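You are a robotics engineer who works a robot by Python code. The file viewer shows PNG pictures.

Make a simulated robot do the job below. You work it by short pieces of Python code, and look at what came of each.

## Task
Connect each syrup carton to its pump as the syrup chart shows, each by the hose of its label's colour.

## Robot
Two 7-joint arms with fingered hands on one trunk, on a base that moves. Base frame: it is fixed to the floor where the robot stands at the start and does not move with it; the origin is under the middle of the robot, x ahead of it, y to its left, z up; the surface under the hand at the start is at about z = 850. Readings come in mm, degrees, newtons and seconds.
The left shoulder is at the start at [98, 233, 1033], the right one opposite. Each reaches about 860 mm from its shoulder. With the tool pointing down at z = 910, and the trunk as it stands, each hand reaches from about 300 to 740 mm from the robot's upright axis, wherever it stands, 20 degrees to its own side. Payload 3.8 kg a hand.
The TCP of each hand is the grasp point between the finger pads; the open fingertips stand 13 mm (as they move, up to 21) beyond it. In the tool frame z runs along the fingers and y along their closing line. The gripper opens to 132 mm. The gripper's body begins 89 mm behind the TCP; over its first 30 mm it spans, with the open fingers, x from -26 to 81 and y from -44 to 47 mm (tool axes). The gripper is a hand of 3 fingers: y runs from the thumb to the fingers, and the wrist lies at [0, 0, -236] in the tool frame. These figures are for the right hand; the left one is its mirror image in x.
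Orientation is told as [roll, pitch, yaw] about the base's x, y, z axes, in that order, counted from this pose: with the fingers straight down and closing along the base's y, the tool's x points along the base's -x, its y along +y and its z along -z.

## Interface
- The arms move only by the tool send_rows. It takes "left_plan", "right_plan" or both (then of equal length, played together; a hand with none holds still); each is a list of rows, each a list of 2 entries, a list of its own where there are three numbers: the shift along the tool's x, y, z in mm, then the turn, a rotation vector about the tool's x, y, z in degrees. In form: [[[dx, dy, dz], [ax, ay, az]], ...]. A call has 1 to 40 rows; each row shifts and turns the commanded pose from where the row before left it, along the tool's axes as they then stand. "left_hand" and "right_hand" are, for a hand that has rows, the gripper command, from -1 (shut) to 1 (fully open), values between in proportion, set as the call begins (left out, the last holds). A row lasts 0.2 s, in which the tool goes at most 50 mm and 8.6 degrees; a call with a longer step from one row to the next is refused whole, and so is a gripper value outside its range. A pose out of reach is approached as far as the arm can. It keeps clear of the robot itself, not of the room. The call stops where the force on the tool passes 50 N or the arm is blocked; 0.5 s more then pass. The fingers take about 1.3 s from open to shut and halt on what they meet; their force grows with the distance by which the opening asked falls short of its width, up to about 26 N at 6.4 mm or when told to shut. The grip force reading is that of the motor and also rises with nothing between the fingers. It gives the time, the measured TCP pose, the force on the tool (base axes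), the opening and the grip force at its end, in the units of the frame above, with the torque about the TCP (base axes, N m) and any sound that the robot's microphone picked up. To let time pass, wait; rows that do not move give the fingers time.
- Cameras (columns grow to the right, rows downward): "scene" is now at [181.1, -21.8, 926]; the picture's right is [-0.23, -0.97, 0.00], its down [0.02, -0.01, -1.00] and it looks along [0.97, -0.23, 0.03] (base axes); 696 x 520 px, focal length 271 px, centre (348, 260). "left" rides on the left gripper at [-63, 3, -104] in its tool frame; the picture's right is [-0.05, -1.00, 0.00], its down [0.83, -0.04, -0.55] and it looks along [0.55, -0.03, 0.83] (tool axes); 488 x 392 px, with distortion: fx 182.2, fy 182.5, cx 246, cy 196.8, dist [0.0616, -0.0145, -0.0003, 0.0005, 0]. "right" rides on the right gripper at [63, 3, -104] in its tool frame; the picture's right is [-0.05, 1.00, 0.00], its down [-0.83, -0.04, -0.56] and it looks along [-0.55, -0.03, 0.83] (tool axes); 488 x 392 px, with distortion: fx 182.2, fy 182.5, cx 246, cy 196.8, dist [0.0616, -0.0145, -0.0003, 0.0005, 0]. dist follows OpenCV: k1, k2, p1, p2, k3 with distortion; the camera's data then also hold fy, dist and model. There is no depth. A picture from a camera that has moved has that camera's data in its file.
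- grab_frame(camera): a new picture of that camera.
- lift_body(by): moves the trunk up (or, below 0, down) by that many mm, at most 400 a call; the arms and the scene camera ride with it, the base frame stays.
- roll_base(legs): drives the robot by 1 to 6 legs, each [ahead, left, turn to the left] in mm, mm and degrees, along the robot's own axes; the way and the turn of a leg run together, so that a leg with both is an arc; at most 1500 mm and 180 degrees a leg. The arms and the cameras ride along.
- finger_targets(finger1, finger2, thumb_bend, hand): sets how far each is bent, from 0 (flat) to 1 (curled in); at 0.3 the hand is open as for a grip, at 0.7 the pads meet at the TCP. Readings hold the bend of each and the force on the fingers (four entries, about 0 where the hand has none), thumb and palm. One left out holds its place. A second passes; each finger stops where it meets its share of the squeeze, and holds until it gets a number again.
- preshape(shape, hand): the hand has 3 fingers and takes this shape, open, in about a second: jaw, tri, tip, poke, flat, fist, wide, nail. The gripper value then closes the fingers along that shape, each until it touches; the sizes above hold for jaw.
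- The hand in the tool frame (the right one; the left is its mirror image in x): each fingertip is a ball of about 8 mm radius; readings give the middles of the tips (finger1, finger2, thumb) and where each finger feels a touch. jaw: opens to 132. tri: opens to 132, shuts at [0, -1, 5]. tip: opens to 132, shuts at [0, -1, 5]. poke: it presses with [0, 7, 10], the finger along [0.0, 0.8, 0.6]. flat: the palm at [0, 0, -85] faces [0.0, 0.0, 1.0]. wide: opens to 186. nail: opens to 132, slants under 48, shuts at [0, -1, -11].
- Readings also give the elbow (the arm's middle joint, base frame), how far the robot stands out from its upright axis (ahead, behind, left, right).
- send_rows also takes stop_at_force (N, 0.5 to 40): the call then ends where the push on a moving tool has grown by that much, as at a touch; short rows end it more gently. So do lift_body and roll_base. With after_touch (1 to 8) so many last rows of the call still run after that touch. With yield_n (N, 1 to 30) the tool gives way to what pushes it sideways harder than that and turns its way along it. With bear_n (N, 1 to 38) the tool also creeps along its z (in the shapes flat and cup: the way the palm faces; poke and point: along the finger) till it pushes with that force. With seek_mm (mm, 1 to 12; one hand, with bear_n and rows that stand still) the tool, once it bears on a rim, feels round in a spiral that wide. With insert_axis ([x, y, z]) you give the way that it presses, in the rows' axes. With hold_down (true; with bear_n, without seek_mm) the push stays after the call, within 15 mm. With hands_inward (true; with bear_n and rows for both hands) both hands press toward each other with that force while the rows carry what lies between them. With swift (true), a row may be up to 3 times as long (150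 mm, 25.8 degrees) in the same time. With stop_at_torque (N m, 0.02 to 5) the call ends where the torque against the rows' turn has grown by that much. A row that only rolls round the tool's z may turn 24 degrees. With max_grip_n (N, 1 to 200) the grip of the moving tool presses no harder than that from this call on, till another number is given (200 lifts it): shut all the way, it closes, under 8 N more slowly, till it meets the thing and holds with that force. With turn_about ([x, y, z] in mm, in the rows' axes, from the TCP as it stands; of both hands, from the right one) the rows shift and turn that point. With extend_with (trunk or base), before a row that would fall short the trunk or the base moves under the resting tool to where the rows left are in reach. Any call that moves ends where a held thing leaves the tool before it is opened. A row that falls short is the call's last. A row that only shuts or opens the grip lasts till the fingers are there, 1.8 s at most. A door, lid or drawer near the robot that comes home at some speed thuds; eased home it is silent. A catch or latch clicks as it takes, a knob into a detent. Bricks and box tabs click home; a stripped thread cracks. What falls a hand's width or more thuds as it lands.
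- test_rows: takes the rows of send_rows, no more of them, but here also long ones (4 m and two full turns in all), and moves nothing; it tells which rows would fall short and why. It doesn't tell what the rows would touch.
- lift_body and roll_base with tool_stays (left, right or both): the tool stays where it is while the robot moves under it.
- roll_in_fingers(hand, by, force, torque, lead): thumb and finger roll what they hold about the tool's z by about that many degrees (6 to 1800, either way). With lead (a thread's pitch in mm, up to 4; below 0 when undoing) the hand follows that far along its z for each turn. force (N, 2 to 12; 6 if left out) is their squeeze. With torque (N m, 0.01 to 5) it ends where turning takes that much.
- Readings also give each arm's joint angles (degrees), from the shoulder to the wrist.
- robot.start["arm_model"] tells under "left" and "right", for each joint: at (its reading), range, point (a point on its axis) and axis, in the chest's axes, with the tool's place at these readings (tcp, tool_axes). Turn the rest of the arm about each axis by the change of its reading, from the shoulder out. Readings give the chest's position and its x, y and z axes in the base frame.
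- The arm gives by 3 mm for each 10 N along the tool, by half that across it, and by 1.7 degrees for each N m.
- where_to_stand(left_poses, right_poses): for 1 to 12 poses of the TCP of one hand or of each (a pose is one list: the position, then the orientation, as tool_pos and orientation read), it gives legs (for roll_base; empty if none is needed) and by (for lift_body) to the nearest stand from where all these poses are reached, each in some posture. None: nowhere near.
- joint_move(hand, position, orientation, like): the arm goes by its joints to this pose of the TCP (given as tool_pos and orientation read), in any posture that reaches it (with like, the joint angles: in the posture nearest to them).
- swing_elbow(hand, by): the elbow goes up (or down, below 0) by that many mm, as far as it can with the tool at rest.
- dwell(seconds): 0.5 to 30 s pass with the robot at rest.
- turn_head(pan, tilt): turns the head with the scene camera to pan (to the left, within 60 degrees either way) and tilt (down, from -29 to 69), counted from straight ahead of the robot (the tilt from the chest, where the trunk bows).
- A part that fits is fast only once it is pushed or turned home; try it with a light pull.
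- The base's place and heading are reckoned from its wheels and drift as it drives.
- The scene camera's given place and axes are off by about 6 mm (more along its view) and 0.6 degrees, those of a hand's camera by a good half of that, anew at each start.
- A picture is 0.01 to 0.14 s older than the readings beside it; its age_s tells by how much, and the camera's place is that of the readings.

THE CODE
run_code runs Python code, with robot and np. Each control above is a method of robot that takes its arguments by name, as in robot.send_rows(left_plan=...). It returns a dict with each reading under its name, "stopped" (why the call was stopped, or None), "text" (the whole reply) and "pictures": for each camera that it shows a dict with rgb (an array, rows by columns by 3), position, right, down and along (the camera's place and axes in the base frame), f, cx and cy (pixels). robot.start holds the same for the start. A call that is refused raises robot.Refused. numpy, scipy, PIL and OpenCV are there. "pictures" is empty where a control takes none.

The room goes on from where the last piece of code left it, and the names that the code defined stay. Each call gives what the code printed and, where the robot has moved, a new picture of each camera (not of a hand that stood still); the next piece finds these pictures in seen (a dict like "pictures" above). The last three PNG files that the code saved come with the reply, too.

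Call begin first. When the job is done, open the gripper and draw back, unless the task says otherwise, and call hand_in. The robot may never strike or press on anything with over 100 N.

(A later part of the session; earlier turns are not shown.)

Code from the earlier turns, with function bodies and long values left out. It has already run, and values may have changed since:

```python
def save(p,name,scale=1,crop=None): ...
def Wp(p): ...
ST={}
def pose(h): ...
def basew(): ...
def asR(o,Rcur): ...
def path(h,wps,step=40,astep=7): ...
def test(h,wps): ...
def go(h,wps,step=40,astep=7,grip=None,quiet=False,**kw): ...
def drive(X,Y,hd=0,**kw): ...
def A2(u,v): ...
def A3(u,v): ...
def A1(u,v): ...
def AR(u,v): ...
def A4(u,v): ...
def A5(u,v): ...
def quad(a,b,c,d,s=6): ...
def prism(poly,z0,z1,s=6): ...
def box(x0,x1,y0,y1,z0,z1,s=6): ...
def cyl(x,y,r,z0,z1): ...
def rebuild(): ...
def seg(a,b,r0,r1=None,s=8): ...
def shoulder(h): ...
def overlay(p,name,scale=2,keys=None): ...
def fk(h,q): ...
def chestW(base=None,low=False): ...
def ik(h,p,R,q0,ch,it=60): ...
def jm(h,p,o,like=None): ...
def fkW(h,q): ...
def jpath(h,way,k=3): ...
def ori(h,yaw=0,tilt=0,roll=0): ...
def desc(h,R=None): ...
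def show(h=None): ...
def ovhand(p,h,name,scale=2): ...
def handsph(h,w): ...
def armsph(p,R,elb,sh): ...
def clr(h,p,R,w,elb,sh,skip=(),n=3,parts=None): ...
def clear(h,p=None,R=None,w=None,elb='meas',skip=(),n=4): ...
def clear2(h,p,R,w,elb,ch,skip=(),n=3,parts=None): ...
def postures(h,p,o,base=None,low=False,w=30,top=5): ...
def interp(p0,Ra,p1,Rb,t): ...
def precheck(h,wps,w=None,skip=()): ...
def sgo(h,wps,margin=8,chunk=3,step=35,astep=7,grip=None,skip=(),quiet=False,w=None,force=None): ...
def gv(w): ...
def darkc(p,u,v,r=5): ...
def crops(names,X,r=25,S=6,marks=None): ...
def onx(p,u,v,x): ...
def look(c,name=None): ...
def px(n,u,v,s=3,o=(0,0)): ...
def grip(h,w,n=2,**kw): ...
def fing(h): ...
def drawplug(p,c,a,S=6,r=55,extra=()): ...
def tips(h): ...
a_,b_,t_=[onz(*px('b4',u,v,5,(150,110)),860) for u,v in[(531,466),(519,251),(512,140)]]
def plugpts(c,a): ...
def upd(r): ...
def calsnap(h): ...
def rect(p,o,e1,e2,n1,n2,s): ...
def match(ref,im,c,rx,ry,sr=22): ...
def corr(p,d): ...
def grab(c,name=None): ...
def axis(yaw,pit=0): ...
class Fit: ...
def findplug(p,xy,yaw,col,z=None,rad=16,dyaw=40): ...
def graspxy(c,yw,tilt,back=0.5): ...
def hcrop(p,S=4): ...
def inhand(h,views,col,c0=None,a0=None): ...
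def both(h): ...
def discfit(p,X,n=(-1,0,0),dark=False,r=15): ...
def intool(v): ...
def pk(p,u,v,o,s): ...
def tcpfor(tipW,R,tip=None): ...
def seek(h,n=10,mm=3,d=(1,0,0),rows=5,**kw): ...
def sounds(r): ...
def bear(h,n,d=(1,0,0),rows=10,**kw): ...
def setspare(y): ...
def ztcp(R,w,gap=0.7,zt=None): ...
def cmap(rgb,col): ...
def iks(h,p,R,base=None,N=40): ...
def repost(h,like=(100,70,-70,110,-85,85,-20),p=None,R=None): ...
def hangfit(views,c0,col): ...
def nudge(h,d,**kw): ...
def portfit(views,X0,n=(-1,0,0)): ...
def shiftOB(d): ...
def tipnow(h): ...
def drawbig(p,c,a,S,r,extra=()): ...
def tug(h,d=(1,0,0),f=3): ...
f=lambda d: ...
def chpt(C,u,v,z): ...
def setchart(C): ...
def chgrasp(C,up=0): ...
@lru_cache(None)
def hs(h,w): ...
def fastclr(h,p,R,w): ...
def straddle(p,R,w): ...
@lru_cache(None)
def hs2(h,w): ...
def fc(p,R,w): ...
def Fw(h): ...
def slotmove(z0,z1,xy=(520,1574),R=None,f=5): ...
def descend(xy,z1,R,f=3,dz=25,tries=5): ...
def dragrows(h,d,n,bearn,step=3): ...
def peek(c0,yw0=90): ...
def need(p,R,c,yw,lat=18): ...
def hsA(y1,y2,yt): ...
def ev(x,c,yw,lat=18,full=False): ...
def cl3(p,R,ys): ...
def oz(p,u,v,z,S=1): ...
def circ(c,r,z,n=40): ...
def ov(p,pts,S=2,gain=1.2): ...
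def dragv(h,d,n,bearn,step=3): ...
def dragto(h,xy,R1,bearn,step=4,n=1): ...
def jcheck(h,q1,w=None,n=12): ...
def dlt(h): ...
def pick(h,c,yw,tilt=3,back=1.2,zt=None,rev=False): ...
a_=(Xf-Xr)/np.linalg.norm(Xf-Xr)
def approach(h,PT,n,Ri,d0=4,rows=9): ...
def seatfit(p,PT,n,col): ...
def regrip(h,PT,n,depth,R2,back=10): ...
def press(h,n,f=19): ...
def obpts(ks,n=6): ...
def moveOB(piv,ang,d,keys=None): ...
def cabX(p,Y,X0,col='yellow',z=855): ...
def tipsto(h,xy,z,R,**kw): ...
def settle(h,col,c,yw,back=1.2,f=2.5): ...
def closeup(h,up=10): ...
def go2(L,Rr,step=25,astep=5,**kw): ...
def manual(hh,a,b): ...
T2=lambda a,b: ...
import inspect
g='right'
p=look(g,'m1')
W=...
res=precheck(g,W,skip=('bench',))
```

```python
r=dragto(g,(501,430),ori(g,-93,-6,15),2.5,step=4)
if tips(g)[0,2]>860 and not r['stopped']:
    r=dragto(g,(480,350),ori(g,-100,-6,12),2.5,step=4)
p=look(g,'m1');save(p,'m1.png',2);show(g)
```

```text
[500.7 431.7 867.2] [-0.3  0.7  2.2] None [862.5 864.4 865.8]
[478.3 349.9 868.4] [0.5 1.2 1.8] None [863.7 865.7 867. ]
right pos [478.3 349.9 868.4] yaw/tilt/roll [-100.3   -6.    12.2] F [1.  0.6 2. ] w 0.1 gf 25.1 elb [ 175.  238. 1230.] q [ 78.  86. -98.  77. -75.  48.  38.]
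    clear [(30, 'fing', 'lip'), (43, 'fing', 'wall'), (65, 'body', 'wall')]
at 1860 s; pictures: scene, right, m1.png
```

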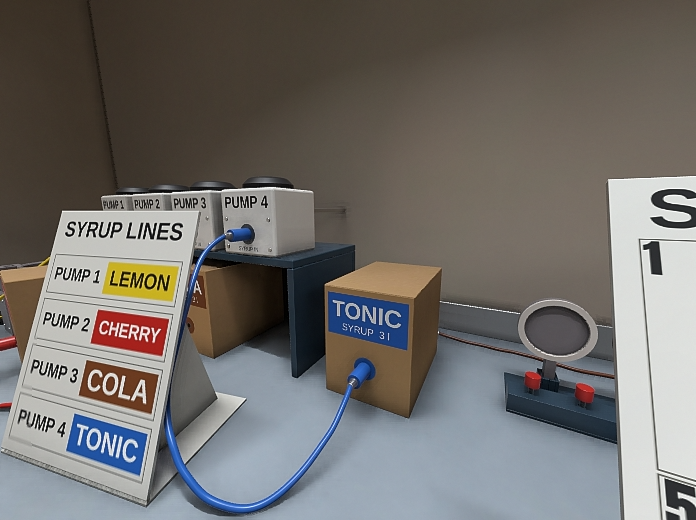

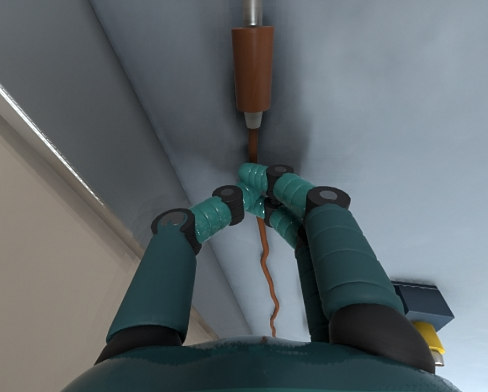

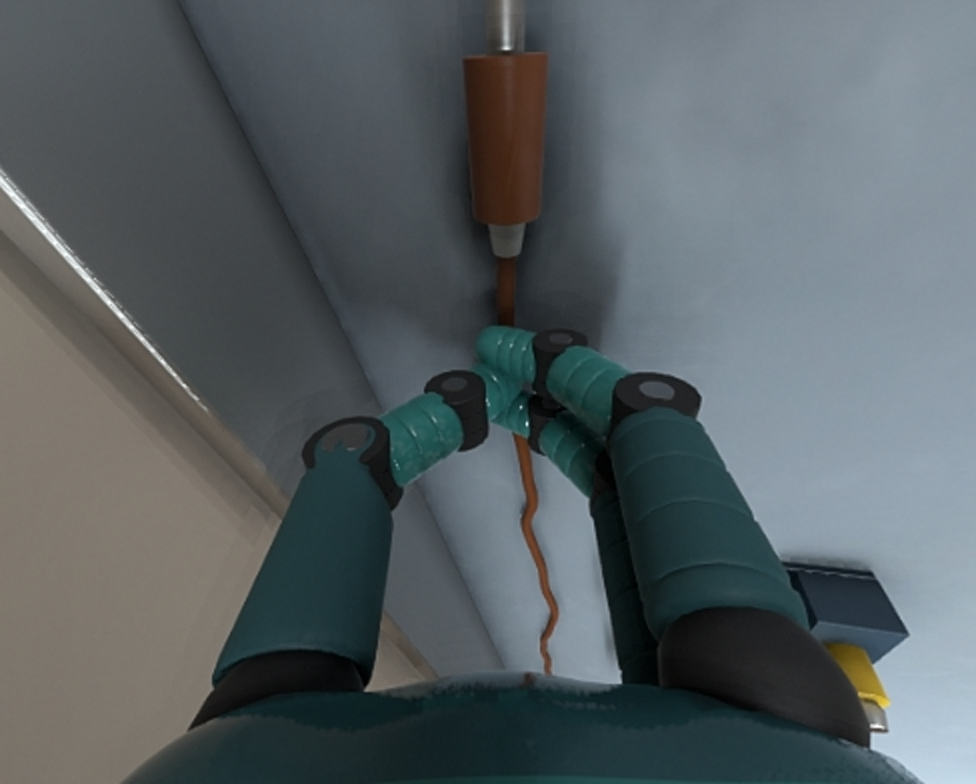

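```python
AM=robot.start['arm_model']
ch=chestW((-200,340,0))
for like in [(80,80,-95,85,-80,50,-140),(80,80,-95,85,100,-50,40),(80,80,-95,85,100,-50,-100)]:
    print('like',like)
    for yw in (50,70,90,120,150,177):
        q,e,ok=ik(g,(380,170,865),ori(g,yw,-3,0),like,ch);print(yw,q.round(),ok,e.round())
ch=chestW((-195,1278,5))
for like in [(80,80,-95,85,-80,50,-140),(80,80,-95,85,100,-50,40)]:
    for P,yw,t in (((225,1188,906),177,-3),((180,1215,1150),177,-3),((200,1150,1340),150,-42)):
        q,e,ok=ik(g,P,ori(g,yw,t,0),like,ch);print(P,q.round(),ok,e.round())
```

```text
like (80, 80, -95, 85, -80, 50, -140)
50 [  92.   36.  -94.   56.  -78.   75. -103.] True [ 142.   33. 1187.]
70 [  92.   36.  -95.   58.  -78.   74. -122.] True [ 141.   31. 1189.]
90 [  92.   37.  -95.   59.  -80.   73. -141.] True [ 140.   28. 1191.]
120 [  92.   39.  -93.   62.  -82.   72. -169.] True [ 138.   19. 1190.]
150 [  98.   55.  -99.   82.  -98.   65. -171.] False [ 109.  -16. 1301.]
177 [ 122.   54. -122.   98. -111.   33. -171.] False [  68.   83. 1419.]
like (80, 80, -95, 85, 100, -50, 40)
50 [ 92.  36. -94.  56. 102. -75.  77.] True [ 142.   33. 1187.]
70 [ 92.  36. -95.  58. 102. -74.  58.] True [ 141.   31. 1189.]
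90 [ 92.  37. -95.  59. 100. -73.  39.] True [ 140.   28. 1191.]
120 [ 92.  39. -93.  62.  98. -72.  11.] True [ 138.   19. 1190.]
150 [ 91.  40. -93.  64.  97. -71. -18.] True [ 136.   11. 1190.]
177 [ 90.  41. -92.  65.  97. -70. -45.] True [ 134.    5. 1188.]
like (80, 80, -95, 85, 100, -50, -100)
50 [ 92.  36. -94.  56. 102. -75.  77.] True [ 141.   33. 1187.]
70 [ 92.  36. -95.  57. 101. -74.  58.] True [ 141.   31. 1189.]
90 [ 92.  37. -95.  59. 101. -73.  39.] True [ 140.   28. 1192.]
120 [ 93.  38. -96.  62. 100. -71.  11.] True [ 139.   21. 1195.]
150 [ 92.  40. -95.  64.  99. -69. -18.] True [ 137.   14. 1196.]
177 [ 92.  41. -95.  65.  99. -68. -45.] True [ 135.    8. 1196.]
(225, 1188, 906) [ 131.   48. -136.  117.  -85.   40. -171.] False [ 122.  911. 1315.]
(180, 1215, 1150) [  97.   48.  -46.  112.  -75.  114. -171.] False [ 154.  947. 1257.]
(200, 1150, 1340) [ 144.   60.  -80.  108.  -78.  114. -164.] True [  31.  938. 1453.]
(225, 1188, 906) [ 97.  54. -94. 113.  89. -70.  -4.] True [ 145.  915. 1243.]
(180, 1215, 1150) [120.  59. -78. 111. 118. -91.  -4.] True [ 105.  924. 1363.]
(200, 1150, 1340) [ 144.   60.  -80.  108.  102. -114.   16.] True [  31.  938. 1453.]
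at 1860 s; pictures: none, as the robot has not moved
```

```python
r=dragto(g,(435,275),ori(g,-107,-6,9),2.5,step=4)
if tips(g)[0,2]>860 and not r['stopped']:
    r=dragto(g,(385,205),ori(g,-113,-6,6),2.5,step=4)
p=look(g,'m1');save(p,'m1.png',2);show(g)
```

```text
[436.2 273.7 866.2] [-0.6  0.7  1.7] None [861.6 863.5 864.9]
[385.2 205.4 866. ] [0.9 1.6 2.6] None [861.4 863.5 864.7]
Traceback (most recent call last):
  File "code246", line 4, in <module>
    p=look(g,'m1');save(p,'m1.png',2);show(g)
  File "code29", line 3, in look
    upd(robot.dwell(seconds=0.5)); return grab(c,name)
                                          ~~~~^^^^^^^^
  File "code42", line 6, in grab
    if name: P[name]=p
             ~^^^^^^
TypeError: 'tuple' object does not support item assignment
at 1874 s; pictures: scene, right
```

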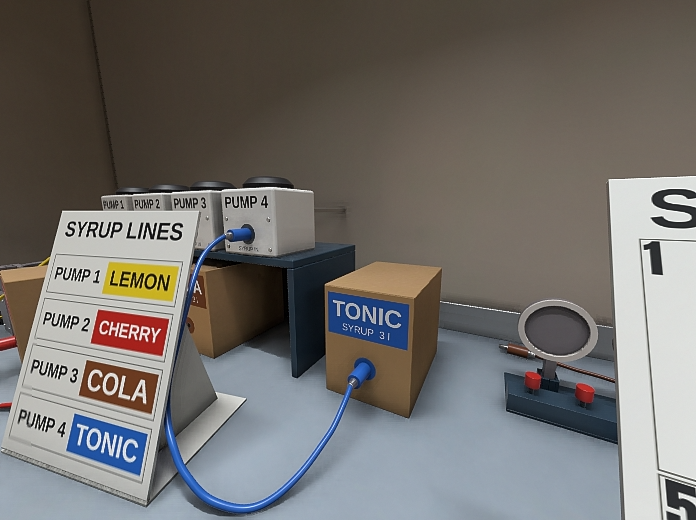

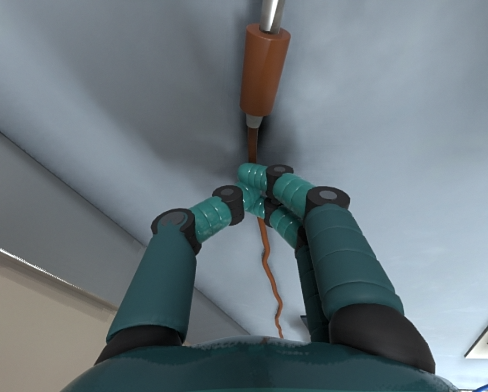

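```python
import gc
c_=[o for o in gc.get_objects() if isinstance(o,dict) and 'm1' in o and isinstance(o.get('m1'),dict)]
print(len(c_),[list(o)[:40] for o in c_])
P=c_[0] if c_ else {}
p0,R=pose(g)
go(g,[(p0+[0,0,8],R)],step=1.5,quiet=True)
go(g,[(p0+[0,0,70],R)],step=10,quiet=True)
p=look(g,'m1');save(p,'m1.png',2);show(g)
```

```text
0 []
right pos [385.3 206.  935.2] yaw/tilt/roll [-113.6   -6.2    6.3] F [-0.  -0.1 -0.1] w 0.1 gf 24.7 elb [  74.  162. 1278.] q [ 72. 110. -93.  86. -66.  57.  34.]
    clear [(94, 'fore', 'spare'), (102, 'fing', 'stand'), (130, 'fing', 'wall')]
at 1882 s; pictures: scene, right, m1.png
```

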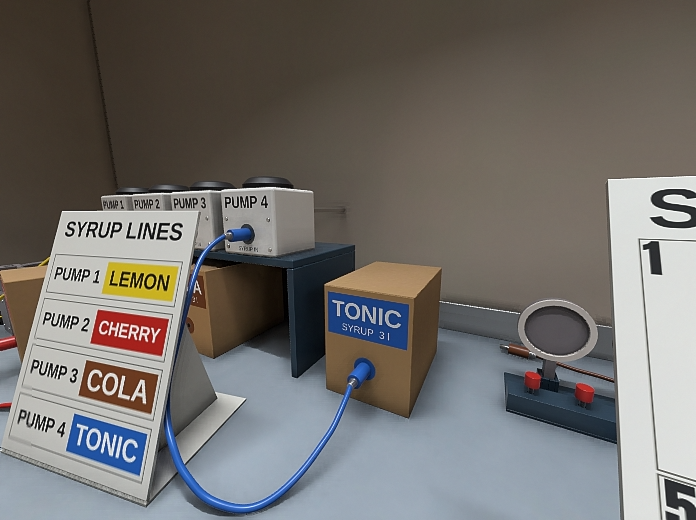

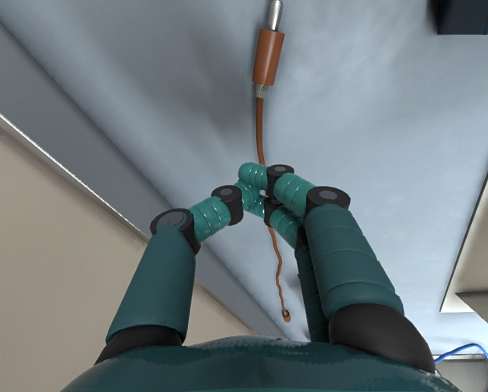

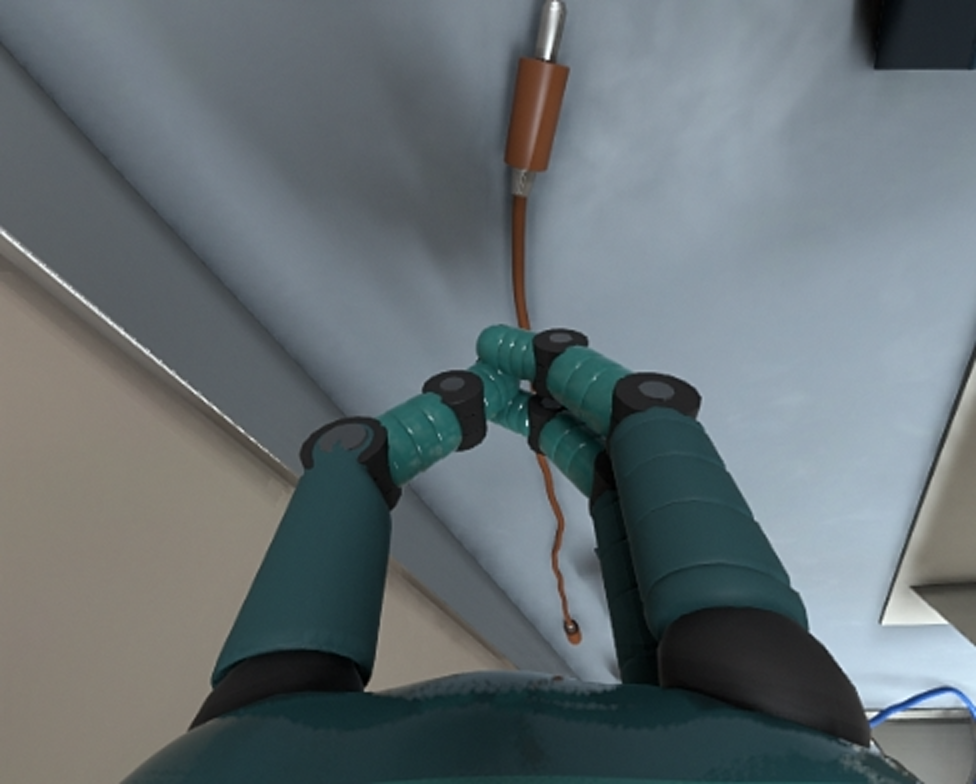

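```python
print(oz(p,538,115,860,2),oz(p,553,5,860,2),oz(p,572,632,860,2))
cA,ywA=findplug(p,oz(p,538,115,860,2)[:2],-122,'brown')
W=[((385,206,1100),ori(g,-100,0,0)),((330,260,1290),ori(g,-60,20,0))]
print(precheck(g,W))
```

```text
[349.  148.6 860. ] [335.2 126.1 860. ] [503.2 638.3 860. ]
plug [350.9 148.9 860. ] yaw -126.6 score 442
([((105, 'fore', 'spare'), [87.0, 107.0, -78.0, 72.0, -74.0, 97.0, 21.0]), ((128, 'fing', 'wall'), [169.0, 96.0, -138.0, 82.0, -85.0, 114.0, -5.0])], 3)
at 1882 s; pictures: none, as the robot has not moved
```

```python
ok=sgo(g,[((375,190,1060),ori(g,-80,0,4))])
if ok:
    r=drive(-200,340,0,tool_stays='right');show()
```

```text
right pos [ 376.   188.5 1061.5] yaw/tilt/roll [-80.    0.2   3.8] F [-0.5  0.6 -0.9] w 0.1 gf 25.3 elb [  62.  163. 1294.] q [ 80. 113. -79.  80. -71.  84.   0.]
    clear [(134, 'fing', 'wall'), (145, 'body', 'wall'), (145, 'fore', 'spare')]
base [-200.   339.4   -0.3] None
left pos [ 136.7  596.4 1306.3] yaw/tilt/roll [ 0.2 45.6 -0.2] F [-0.3 -0.5  0.7] w 43.4 gf 0.0 elb [-128.  855. 1358.] q [143. 100. -78. 134. -75.  90. -24.]
    clear [(171, 'fing', 'spare'), (255, 'cam', 'spare'), (259, 'body', 'spare')]
right pos [ 375.4  188.4 1061.6] yaw/tilt/roll [-80.1   0.    3.9] F [0.5 0.  0.3] w 0.1 gf 24.8 elb [ 120.    6. 1267.] q [102.  44. -77.  66. -82.  91.  33.]
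    clear [(134, 'fing', 'wall'), (145, 'body', 'wall'), (158, 'cam', 'wall')]
at 1897 s; pictures: scene, right, left
```

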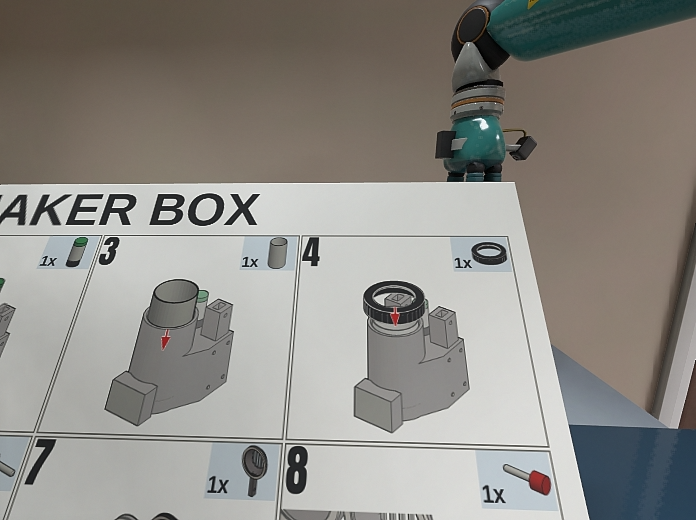

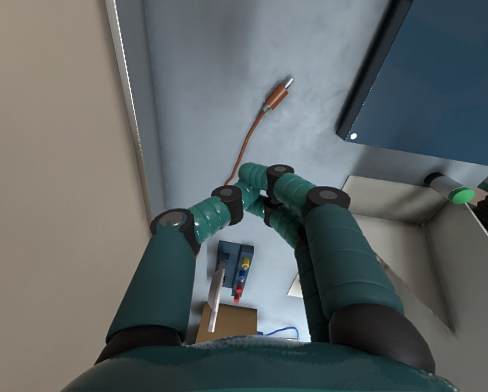

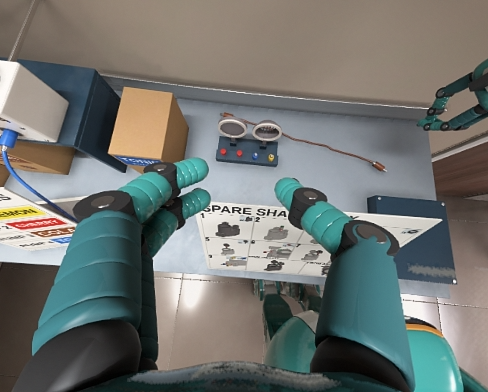

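```python
q0=np.array(ST[g+'_joint angles'])
way=[q0,[115,80,-80,105,-82,85,33],[115,85,-80,105,-40,35,45],[115,85,-80,105,55,-30,60],[115,80,-80,105,98,-85,70]]
ch=chestW()
for a,b in zip(way[:-1],way[1:]):
    for t in (.33,.66,1):
        q=np.array(a)*(1-t)+np.array(b)*t;p_,R_,e_=fkW(g,q);print(q.round(),p_.round(),(p_-236*R_[:,2]).round(),e_.round(),clear2(g,p_,R_,10,e_,ch,n=2))
print(pose('left')[0])
```

```text
[106.  56. -78.  79. -82.  89.  33.] [ 362.  145. 1117.] [ 315.  146. 1348.] [  90.  -46. 1304.] [(152, 'fing', 'wall'), (172, 'fing', 'spare')]
[110.  68. -79.  92. -82.  87.  33.] [ 333.  106. 1162.] [ 259.  109. 1386.] [  45.  -92. 1330.] [(175, 'fing', 'spare'), (186, 'fing', 'wall')]
[115.  80. -80. 105. -82.  85.  33.] [ 291.   72. 1193.] [ 193.   76. 1408.] [ -10. -134. 1344.] [(182, 'fing', 'spare'), (209, 'cam', 'spare')]
[115.  82. -80. 105. -68.  68.  37.] [ 288.  146. 1212.] [ 191.   65. 1411.] [ -17. -139. 1343.] [(149, 'fing', 'spare'), (200, 'body', 'spare')]
[115.  83. -80. 105. -54.  52.  41.] [ 287.  204. 1261.] [ 188.   53. 1413.] [ -25. -145. 1342.] [(165, 'fing', 'spare'), (211, 'body', 'spare')]
[115  85 -80 105 -40  35  45] [ 295.  234. 1334.] [ 185.   42. 1416.] [ -32. -150. 1341.] [(218, 'fing', 'spare'), (227, 'cam', 'spare')]
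[115.  85. -80. 105.  -9.  14.  50.] [ 311.  240. 1432.] [ 185.   42. 1416.] [ -32. -150. 1341.] [(223, 'fing', 'wall'), (250, 'cam', 'spare')]
[115.  85. -80. 105.  23.  -8.  55.] [ 365.  185. 1467.] [ 185.   42. 1416.] [ -32. -150. 1341.] [(175, 'fing', 'wall'), (241, 'body', 'wall')]
[115  85 -80 105  55 -30  60] [ 406.  123. 1405.] [ 185.   41. 1416.] [ -32. -150. 1341.] [(132, 'fing', 'wall'), (225, 'cam', 'wall')]
[115.  83. -80. 105.  69. -48.  63.] [ 404.   97. 1330.] [ 188.   53. 1413.] [ -25. -145. 1342.] [(132, 'fing', 'wall'), (220, 'body', 'wall')]
[115.  82. -80. 105.  83. -66.  67.] [ 365.   82. 1253.] [ 191.   64. 1411.] [ -17. -140. 1343.] [(166, 'fing', 'wall'), (234, 'body', 'wall')]
[115  80 -80 105  98 -85  70] [ 291.   72. 1193.] [ 193.   76. 1408.] [ -10. -134. 1344.] [(175, 'fing', 'spare'), (208, 'body', 'spare')]
[ 136.7  596.4 1306.3]
at 1897 s; pictures: none, as the robot has not moved
```

```python
jpath(g,way,k=3);show(g)
```

```text
[106.  56. -76.  79. -82.  90.  33.] None
[108.  68. -75.  92. -83.  89.  33.] None
[114.  80. -80. 105. -82.  85.  33.] None
[113.  82. -76. 105. -69.  70.  38.] None
[111.  83. -75. 105. -56.  53.  43.] None
[115.  85. -79. 105. -40.  35.  45.] None
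[113.  85. -78. 105. -11.  13.  53.] None
[116.  86. -80. 105.  28.  -8.  51.] None
[117.  85. -82. 105.  55. -30.  61.] None
[114.  83. -78. 105.  69. -49.  63.] None
[113.  82. -77. 105.  83. -68.  67.] None
[113.  80. -76. 106.  97. -87.  71.] None
right pos [ 289.7   72.6 1197.8] yaw/tilt/roll [ 68.6   8.1 -24. ] F [-0.1  0.3 -0.4] w 0.1 gf 25.0 elb [  -8. -133. 1337.] q [113.  80. -76. 106.  97. -87.  71.]
    clear [(178, 'fing', 'spare'), (209, 'body', 'spare'), (223, 'cam', 'spare')]
at 1918 s; pictures: scene, right
```

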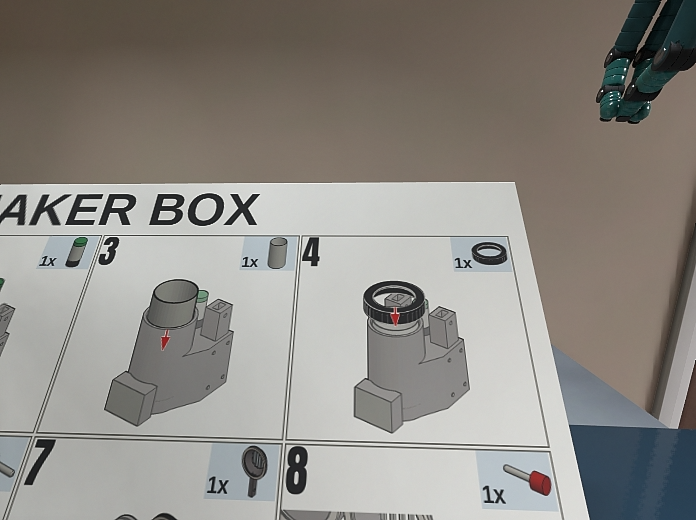

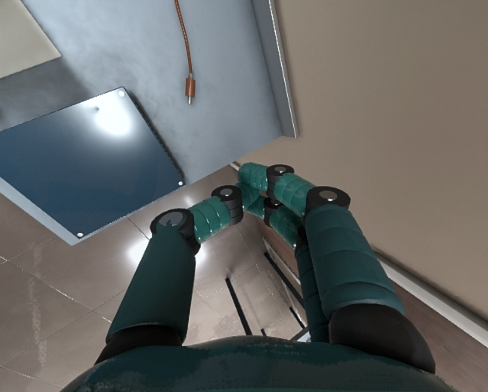

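```python
Rr=ori(g,ywA+180,-3,-1.2)
ok=sgo(g,[((345,140,1080),Rr),((351,149,935),Rr)],grip=gv(44))
p=look(g,'m1');save(p,'m1.png',2)
cA,ywA=findplug(p,cA[:2],ywA,'brown',rad=20,dyaw=10)
```

```text
right pos [351.6 149.  935. ] yaw/tilt/roll [53.4 -3.  -1.2] F [-0.1  0.1 -0.1] w 43.5 gf 0.0 elb [ 120.  -15. 1225.] q [ 94.  46. -88.  71.  98. -81.  80.]
    clear [(78, 'fing', 'stand'), (142, 'cam', 'wall'), (143, 'fing', 'lip')]
plug [345.6 146.8 860. ] yaw -122.6 score 76
at 1926 s; pictures: scene, right, m1.png
```

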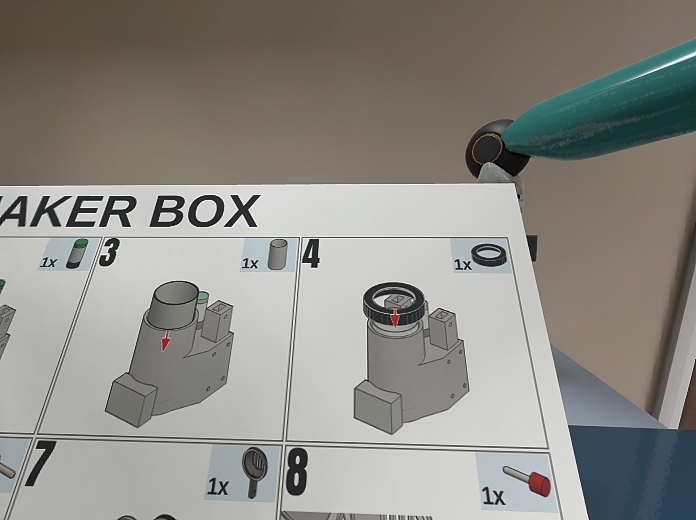

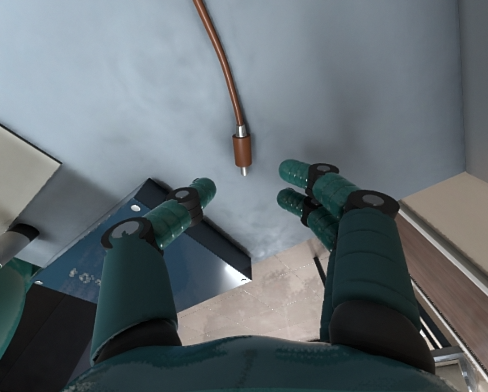

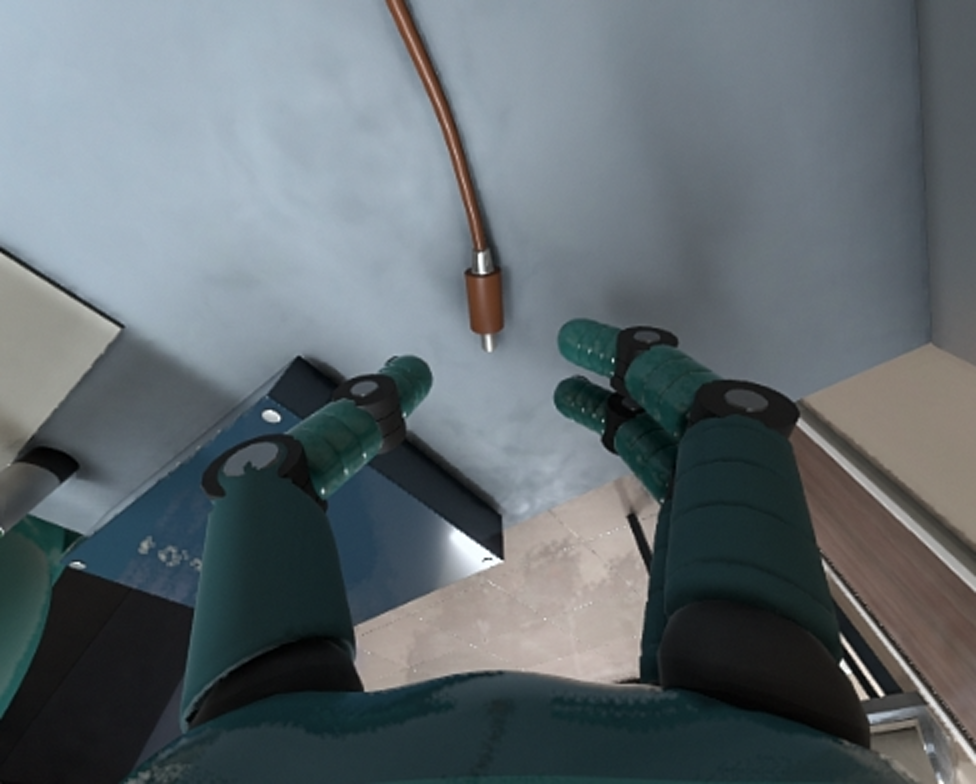

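```python
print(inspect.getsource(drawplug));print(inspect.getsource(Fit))
a_=oz(p,483,252,860,2);b_=oz(p,489,349,860,2);print(a_,b_,np.degrees(np.arctan2(*(b_-a_)[1::-1])),np.linalg.norm(b_-a_),(a_+b_)/2)
save(drawplug(p,cA,axis(ywA),8,40,[]),'m2.png')
```

```text
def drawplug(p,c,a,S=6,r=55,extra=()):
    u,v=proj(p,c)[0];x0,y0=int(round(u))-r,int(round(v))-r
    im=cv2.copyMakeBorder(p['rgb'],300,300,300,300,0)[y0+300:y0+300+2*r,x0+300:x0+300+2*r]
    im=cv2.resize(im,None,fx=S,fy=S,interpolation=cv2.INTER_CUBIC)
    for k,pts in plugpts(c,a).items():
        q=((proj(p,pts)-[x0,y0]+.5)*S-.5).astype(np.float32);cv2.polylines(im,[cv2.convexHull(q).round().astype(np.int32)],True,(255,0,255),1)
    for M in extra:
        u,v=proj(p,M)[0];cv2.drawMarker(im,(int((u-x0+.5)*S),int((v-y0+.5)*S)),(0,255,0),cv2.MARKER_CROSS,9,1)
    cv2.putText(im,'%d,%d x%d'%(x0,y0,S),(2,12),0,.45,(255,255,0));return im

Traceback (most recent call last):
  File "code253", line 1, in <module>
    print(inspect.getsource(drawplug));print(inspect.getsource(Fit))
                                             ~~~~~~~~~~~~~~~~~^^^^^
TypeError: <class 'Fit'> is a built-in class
at 1926 s; pictures: none, as the robot has not moved
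```

```python
a_=oz(p,483,252,860,2);b_=oz(p,489,349,860,2);print(a_,b_,np.degrees(np.arctan2(*(b_-a_)[1::-1])),np.linalg.norm(b_-a_),(a_+b_)/2)
save(drawplug(p,cA,axis(ywA),8,40,[]),'m2.png')
```

```text
[361.2 167.2 860. ] [330.4 126.1 860. ] -126.84758620635144 51.360003894080855 [345.8 146.6 860. ]
at 1926 s; pictures: m2.png
```

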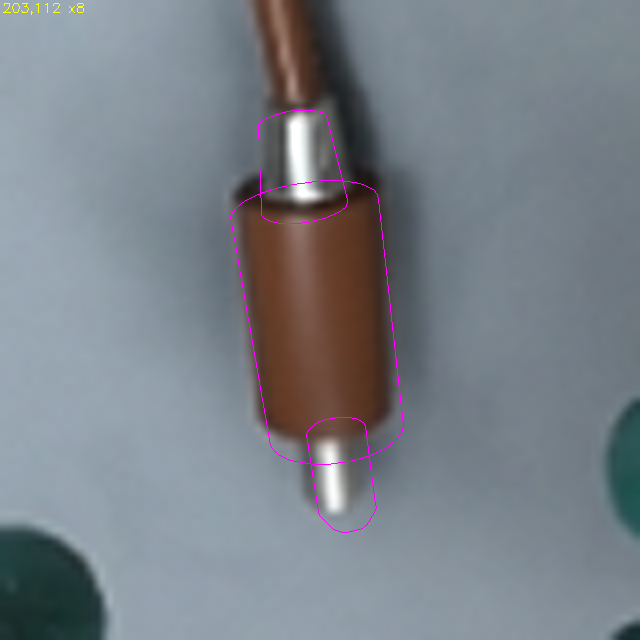

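```python
cA=np.array([347.2,148.5,860]);ywA=-126.7
R,xy=pick(g,cA,ywA,rev=True)
p=look(g,'m1');save(drawplug(p,cA,axis(ywA),7,50,list(tips(g))),'m2.png');print(pose(g)[1].T@(cA-pose(g)[0]))
```

```text
True [348.1 149.3 867. ] [ 0.3 -0.2  0. ] [861.6 863.8 862.4]
  w 44.3 ff [0.0, 0.1, 0.1] touch-tip [None, None, None]
[-0.8  1.3  7.7]
at 1933 s; pictures: scene, right, m2.png
```

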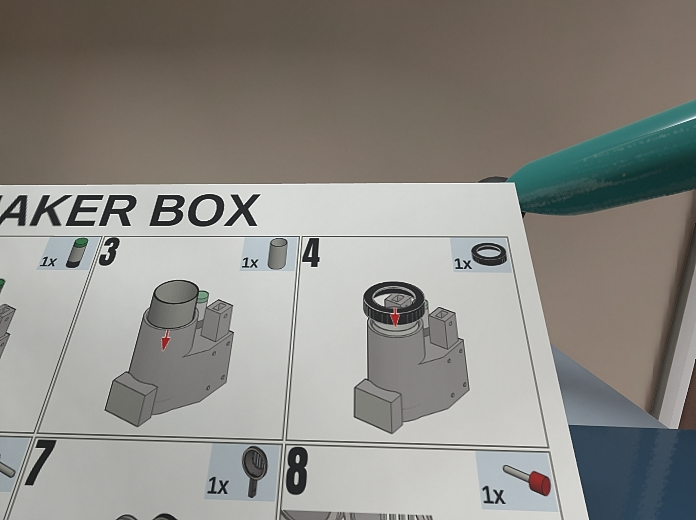

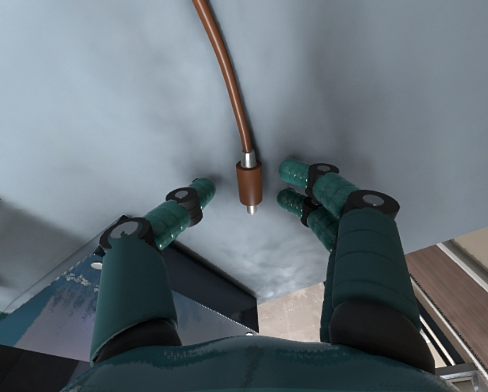

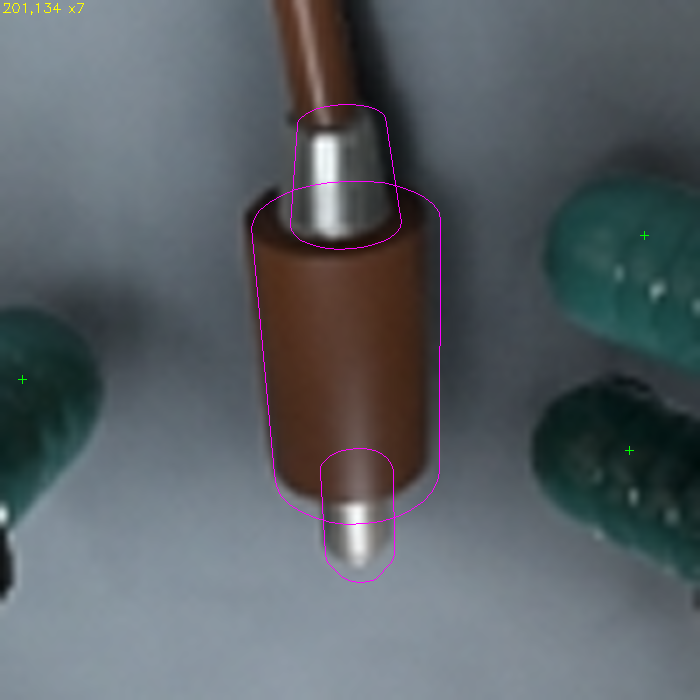

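```python
p0,R=pose(g);nudge(g,R@np.array([0.3,0.5,0]))
upd(robot.send_rows(right_plan=[[[0,0,0],[0,0,0]]]*6,bear_n=2.5));print(pose(g)[0],Fw(g),tips(g)[:,2]);dlt(g)
p=look(g,'m1');save(drawplug(p,cA,axis(ywA),7,50,list(tips(g))),'m2.png');print(pose(g)[1].T@(cA-pose(g)[0]))
```

```text
[347.4 150.7 865.5] [0.2 1.1 3.4] [860.  862.1 861.1]
  w 44.2 ff [0.1, 0.1, 3.6] touch-tip [None, None, [4.9, -1.9, 10.0]]
[-1.5  0.9  5.9]
at 1936 s; pictures: scene, right, m2.png
```

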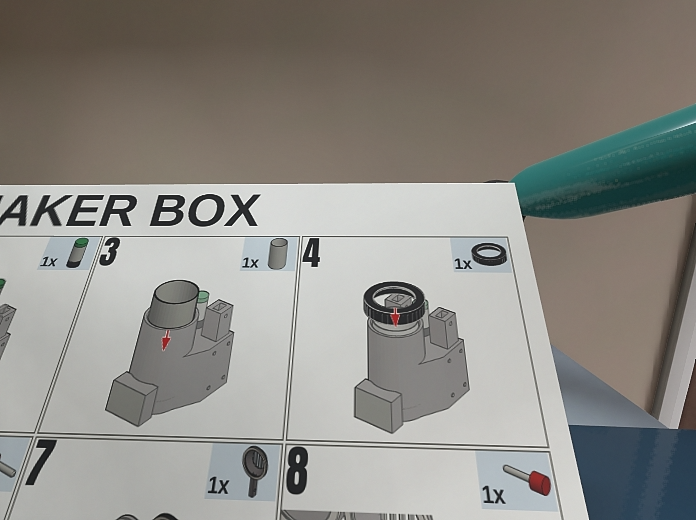

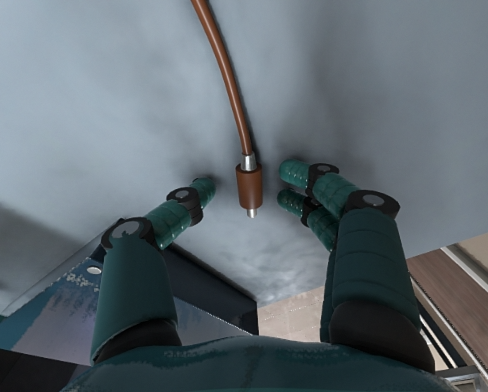

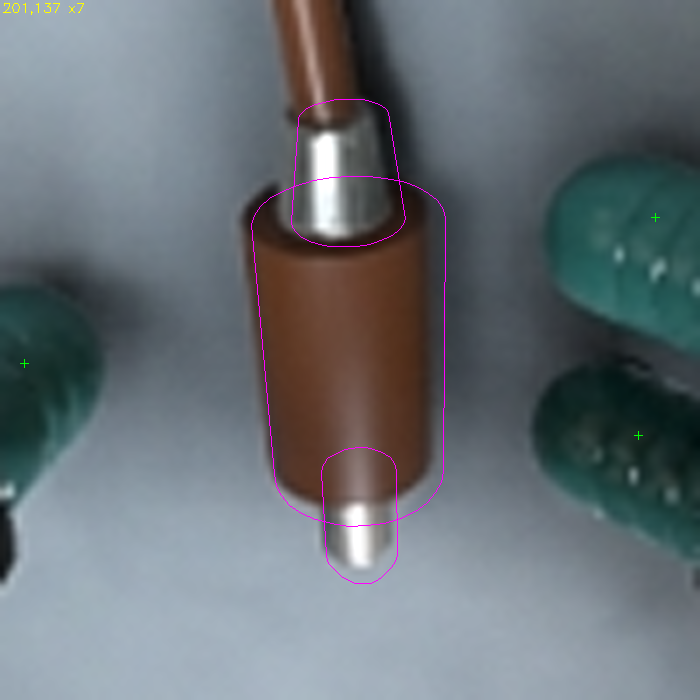

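```python
save(closeup(g),'m2.png');show(g)
```

```text
w 15.2 ff [2.3, 2.7, 7.4] touch-tip [[0.7, -6.3, 1.4], [0.7, -6.1, 0.3], [1.8, 4.2, 4.3]]
None
  w 15.0 ff [2.0, 2.6, 4.7] touch-tip [[1.1, -6.2, 0.8], [0.2, -6.5, -0.4], [0.0, 7.1, -0.6]]
  w 15.0 ff [2.0, 2.5, 4.5] touch-tip [[-0.7, -5.9, 0.0], [0.4, -5.8, 0.3], [-0.4, 7.5, -0.6]]
right pos [346.1 150.2 874.4] yaw/tilt/roll [53.5 -3.  -1.2] F [ 0.1 -0.3 -0.3] w 14.6 gf 5.3 elb [ 123.  -14. 1194.] q [ 89.  44. -90.  71.  95. -76.  81.]
    clear [(54, 'fing', 'stand'), (98, 'body', 'stand'), (109, 'cam', 'stand')]
at 1942 s; pictures: scene, right, m2.png
```

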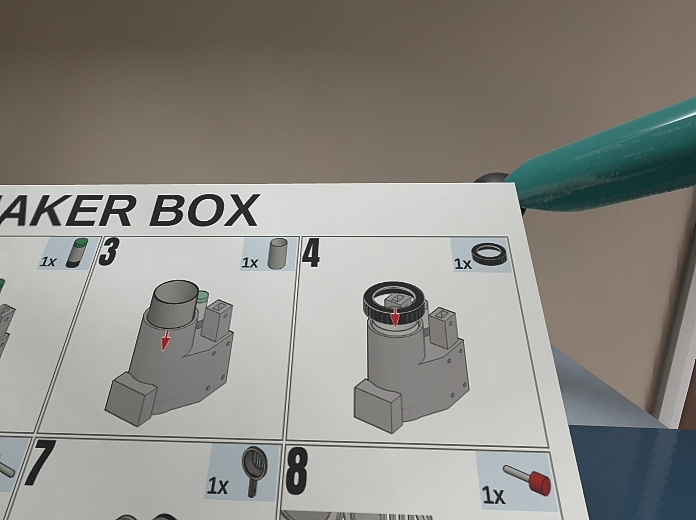

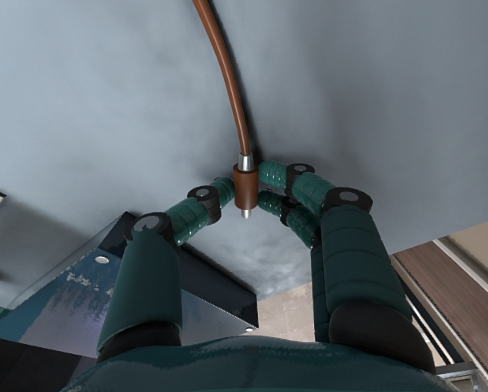

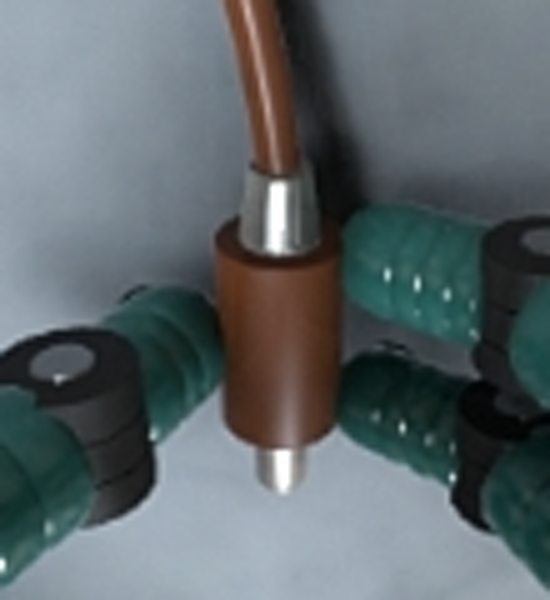

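```python
W=[((360,130,960),ori(g,60,-10,0)),((385,50,1130),ori(g,75,-25,0))]
print(precheck(g,W))
ok=sgo(g,W,step=18,astep=4,chunk=5);dlt(g)
p=look('left','m1');save(p,'m1.png',2)
```

```text
([((68, 'fing', 'stand'), [97.0, 42.0, -89.0, 61.0, 100.0, -90.0, 67.0]), ((108, 'fing', 'wall'), [111.0, 36.0, -95.0, 35.0, 93.0, -110.0, 31.0])], 0)
right pos [ 384.5   51.2 1129.2] yaw/tilt/roll [ 75.3 -25.2   0. ] F [-0.   0.5 -0.1] w 13.7 gf 5.0 elb [ 127.   60. 1298.] q [ 111.   36.  -92.   37.   91. -111.   32.]
    clear [(109, 'fing', 'wall'), (112, 'body', 'wall'), (113, 'fore', 'wall')]
  w 13.7 ff [1.7, 2.7, 4.4] touch-tip [[0.3, -5.6, 0.1], [1.0, -7.6, 0.4], [-0.2, 7.2, 0.9]]
at 1948 s; pictures: scene, right, m1.png
```

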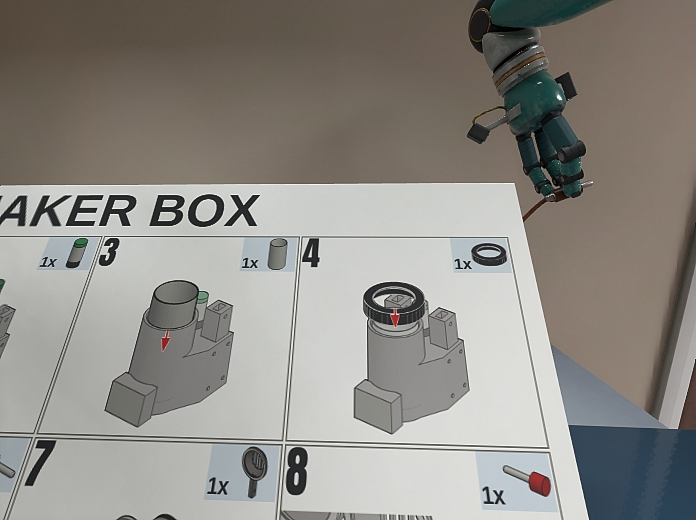

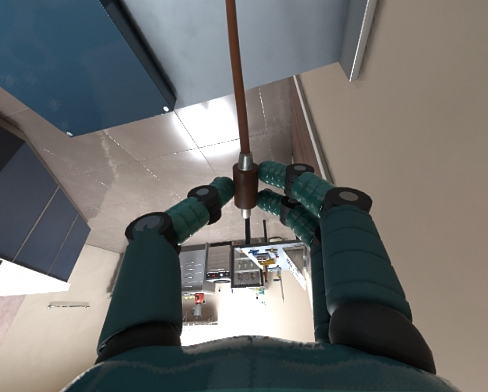

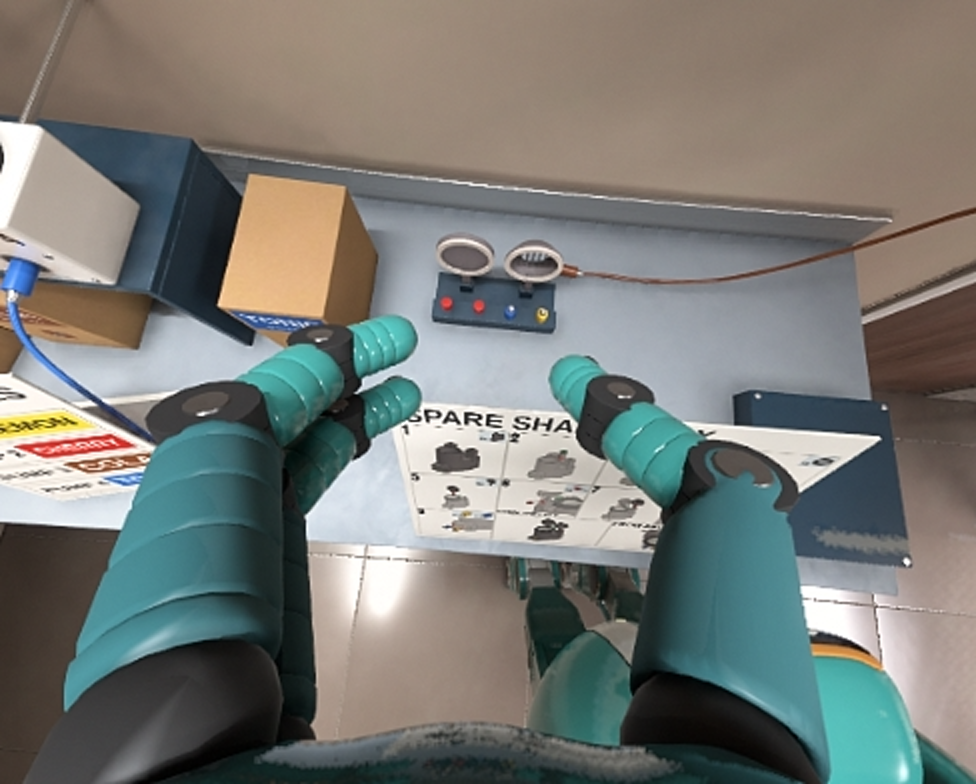

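```python
for rl in (-15,0,15):
    W=[((330,55,1200),ori(g,75,-30,rl)),((235,55,1225),ori(g,70,-35,rl))]
    print(rl,precheck(g,W))
print(oz(p,570,271,860,2))
```

```text
-15 ([((125, 'fing', 'wall'), [119.0, 52.0, -91.0, 74.0, 89.0, -113.0, 57.0]), ((173, 'fing', 'spare'), [135.0, 58.0, -107.0, 92.0, 105.0, -114.0, 72.0])], 0)
0 ([((123, 'fing', 'wall'), [124.0, 43.0, -106.0, 54.0, 104.0, -114.0, 40.0]), ((183, 'fore', 'wall'), [138.0, 52.0, -118.0, 80.0, 117.0, -114.0, 56.0])], 0)
15 ([((111, 'fore', 'wall'), [127.0, 28.0, -146.0, 32.0, 139.0, -114.0, 15.0]), ((132, 'fore', 'wall'), [144.0, 38.0, -146.0, 65.0, 140.0, -111.0, 32.0])], 3)
[447.3 458.2 860. ]
at 1948 s; pictures: none, as the robot has not moved
```

```python
W=[((340,50,1195),ori(g,85,-28,-22)),((245,50,1220),ori(g,85,-30,-30))]
print(precheck(g,W))
ok=sgo(g,W[:1],step=15,astep=4,chunk=5);dlt(g)
p=look('left','m1');save(p,'m1.png',2)
```

```text
([((125, 'fing', 'wall'), [119.0, 59.0, -90.0, 87.0, 84.0, -104.0, 56.0]), ((168, 'cam', 'spare'), [125.0, 70.0, -87.0, 113.0, 86.0, -110.0, 73.0])], 0)
right pos [ 341.3   49.3 1193.7] yaw/tilt/roll [ 84.9 -28.1 -21.9] F [ 0.2 -0.7 -0.5] w 13.3 gf 4.8 elb [  62.  -42. 1366.] q [ 121.   59.  -93.   86.   85. -102.   56.]
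    clear [(171, 'fing', 'wall'), (202, 'body', 'wall'), (208, 'cam', 'wall')]
  w 13.3 ff [1.8, 2.3, 4.4] touch-tip [[-0.2, -5.2, 0.3], [0.2, -6.3, -0.3], [0.7, 7.1, 1.1]]
at 1951 s; pictures: scene, right, m1.png
```

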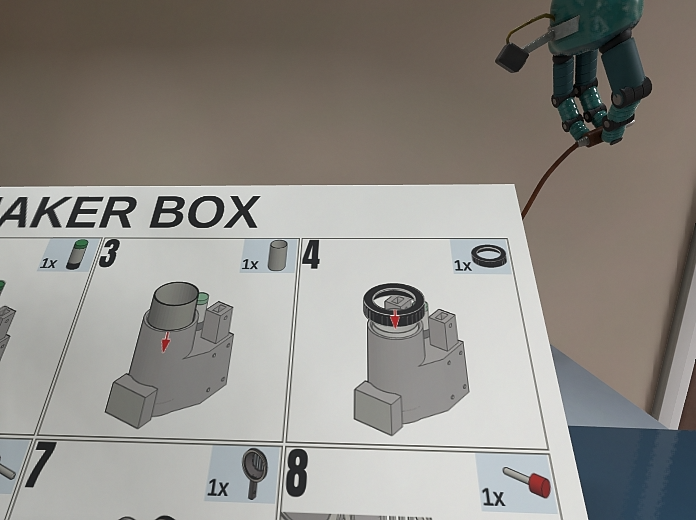

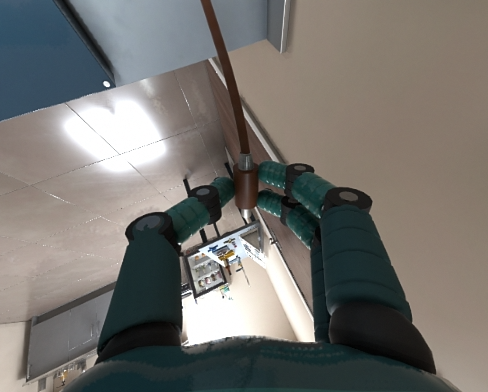

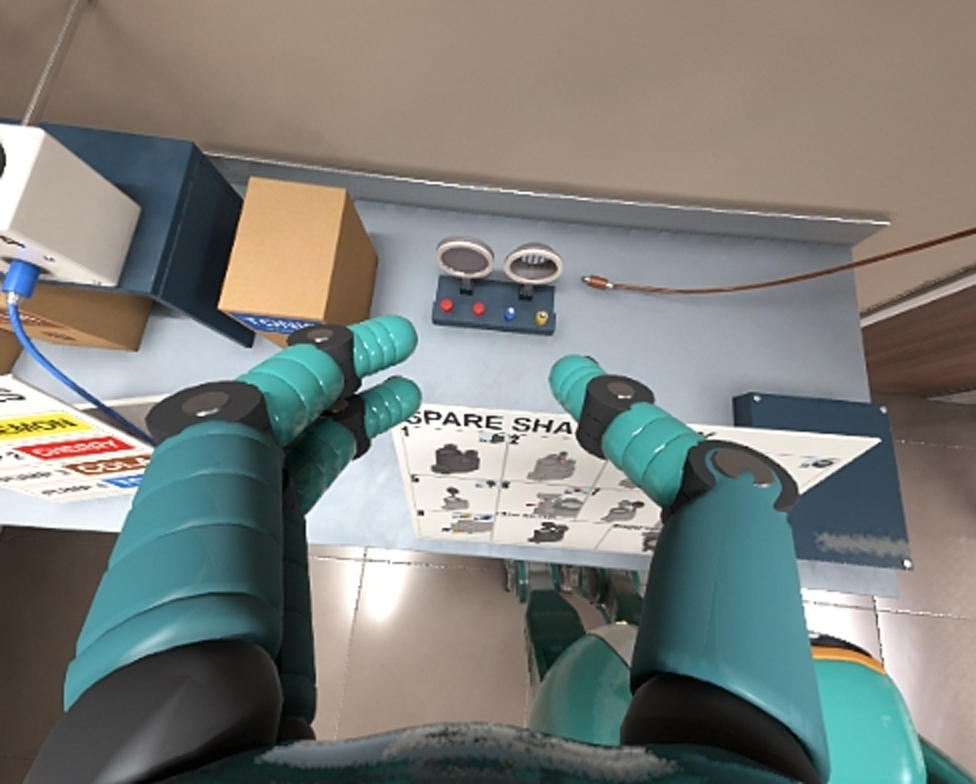

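```python
ok=sgo(g,[((245,40,1220),ori(g,85,-30,-30))],step=15,astep=4,chunk=5);dlt(g)
p=look('left','m1');save(p,'m1.png',2)
```

```text
right pos [ 246.    40.1 1220.4] yaw/tilt/roll [ 85.3 -30.  -29.9] F [ 0.5  0.1 -0.4] w 13.1 gf 4.8 elb [   1.  -90. 1392.] q [ 131.   72.  -95.  114.   88. -106.   72.]
    clear [(171, 'cam', 'spare'), (181, 'fing', 'spare'), (189, 'body', 'spare')]
  w 13.1 ff [1.6, 2.8, 4.7] touch-tip [[0.2, -6.4, 0.7], [0.6, -5.4, 0.3], [0.5, 5.9, 0.9]]
at 1955 s; pictures: scene, right, m1.png
```

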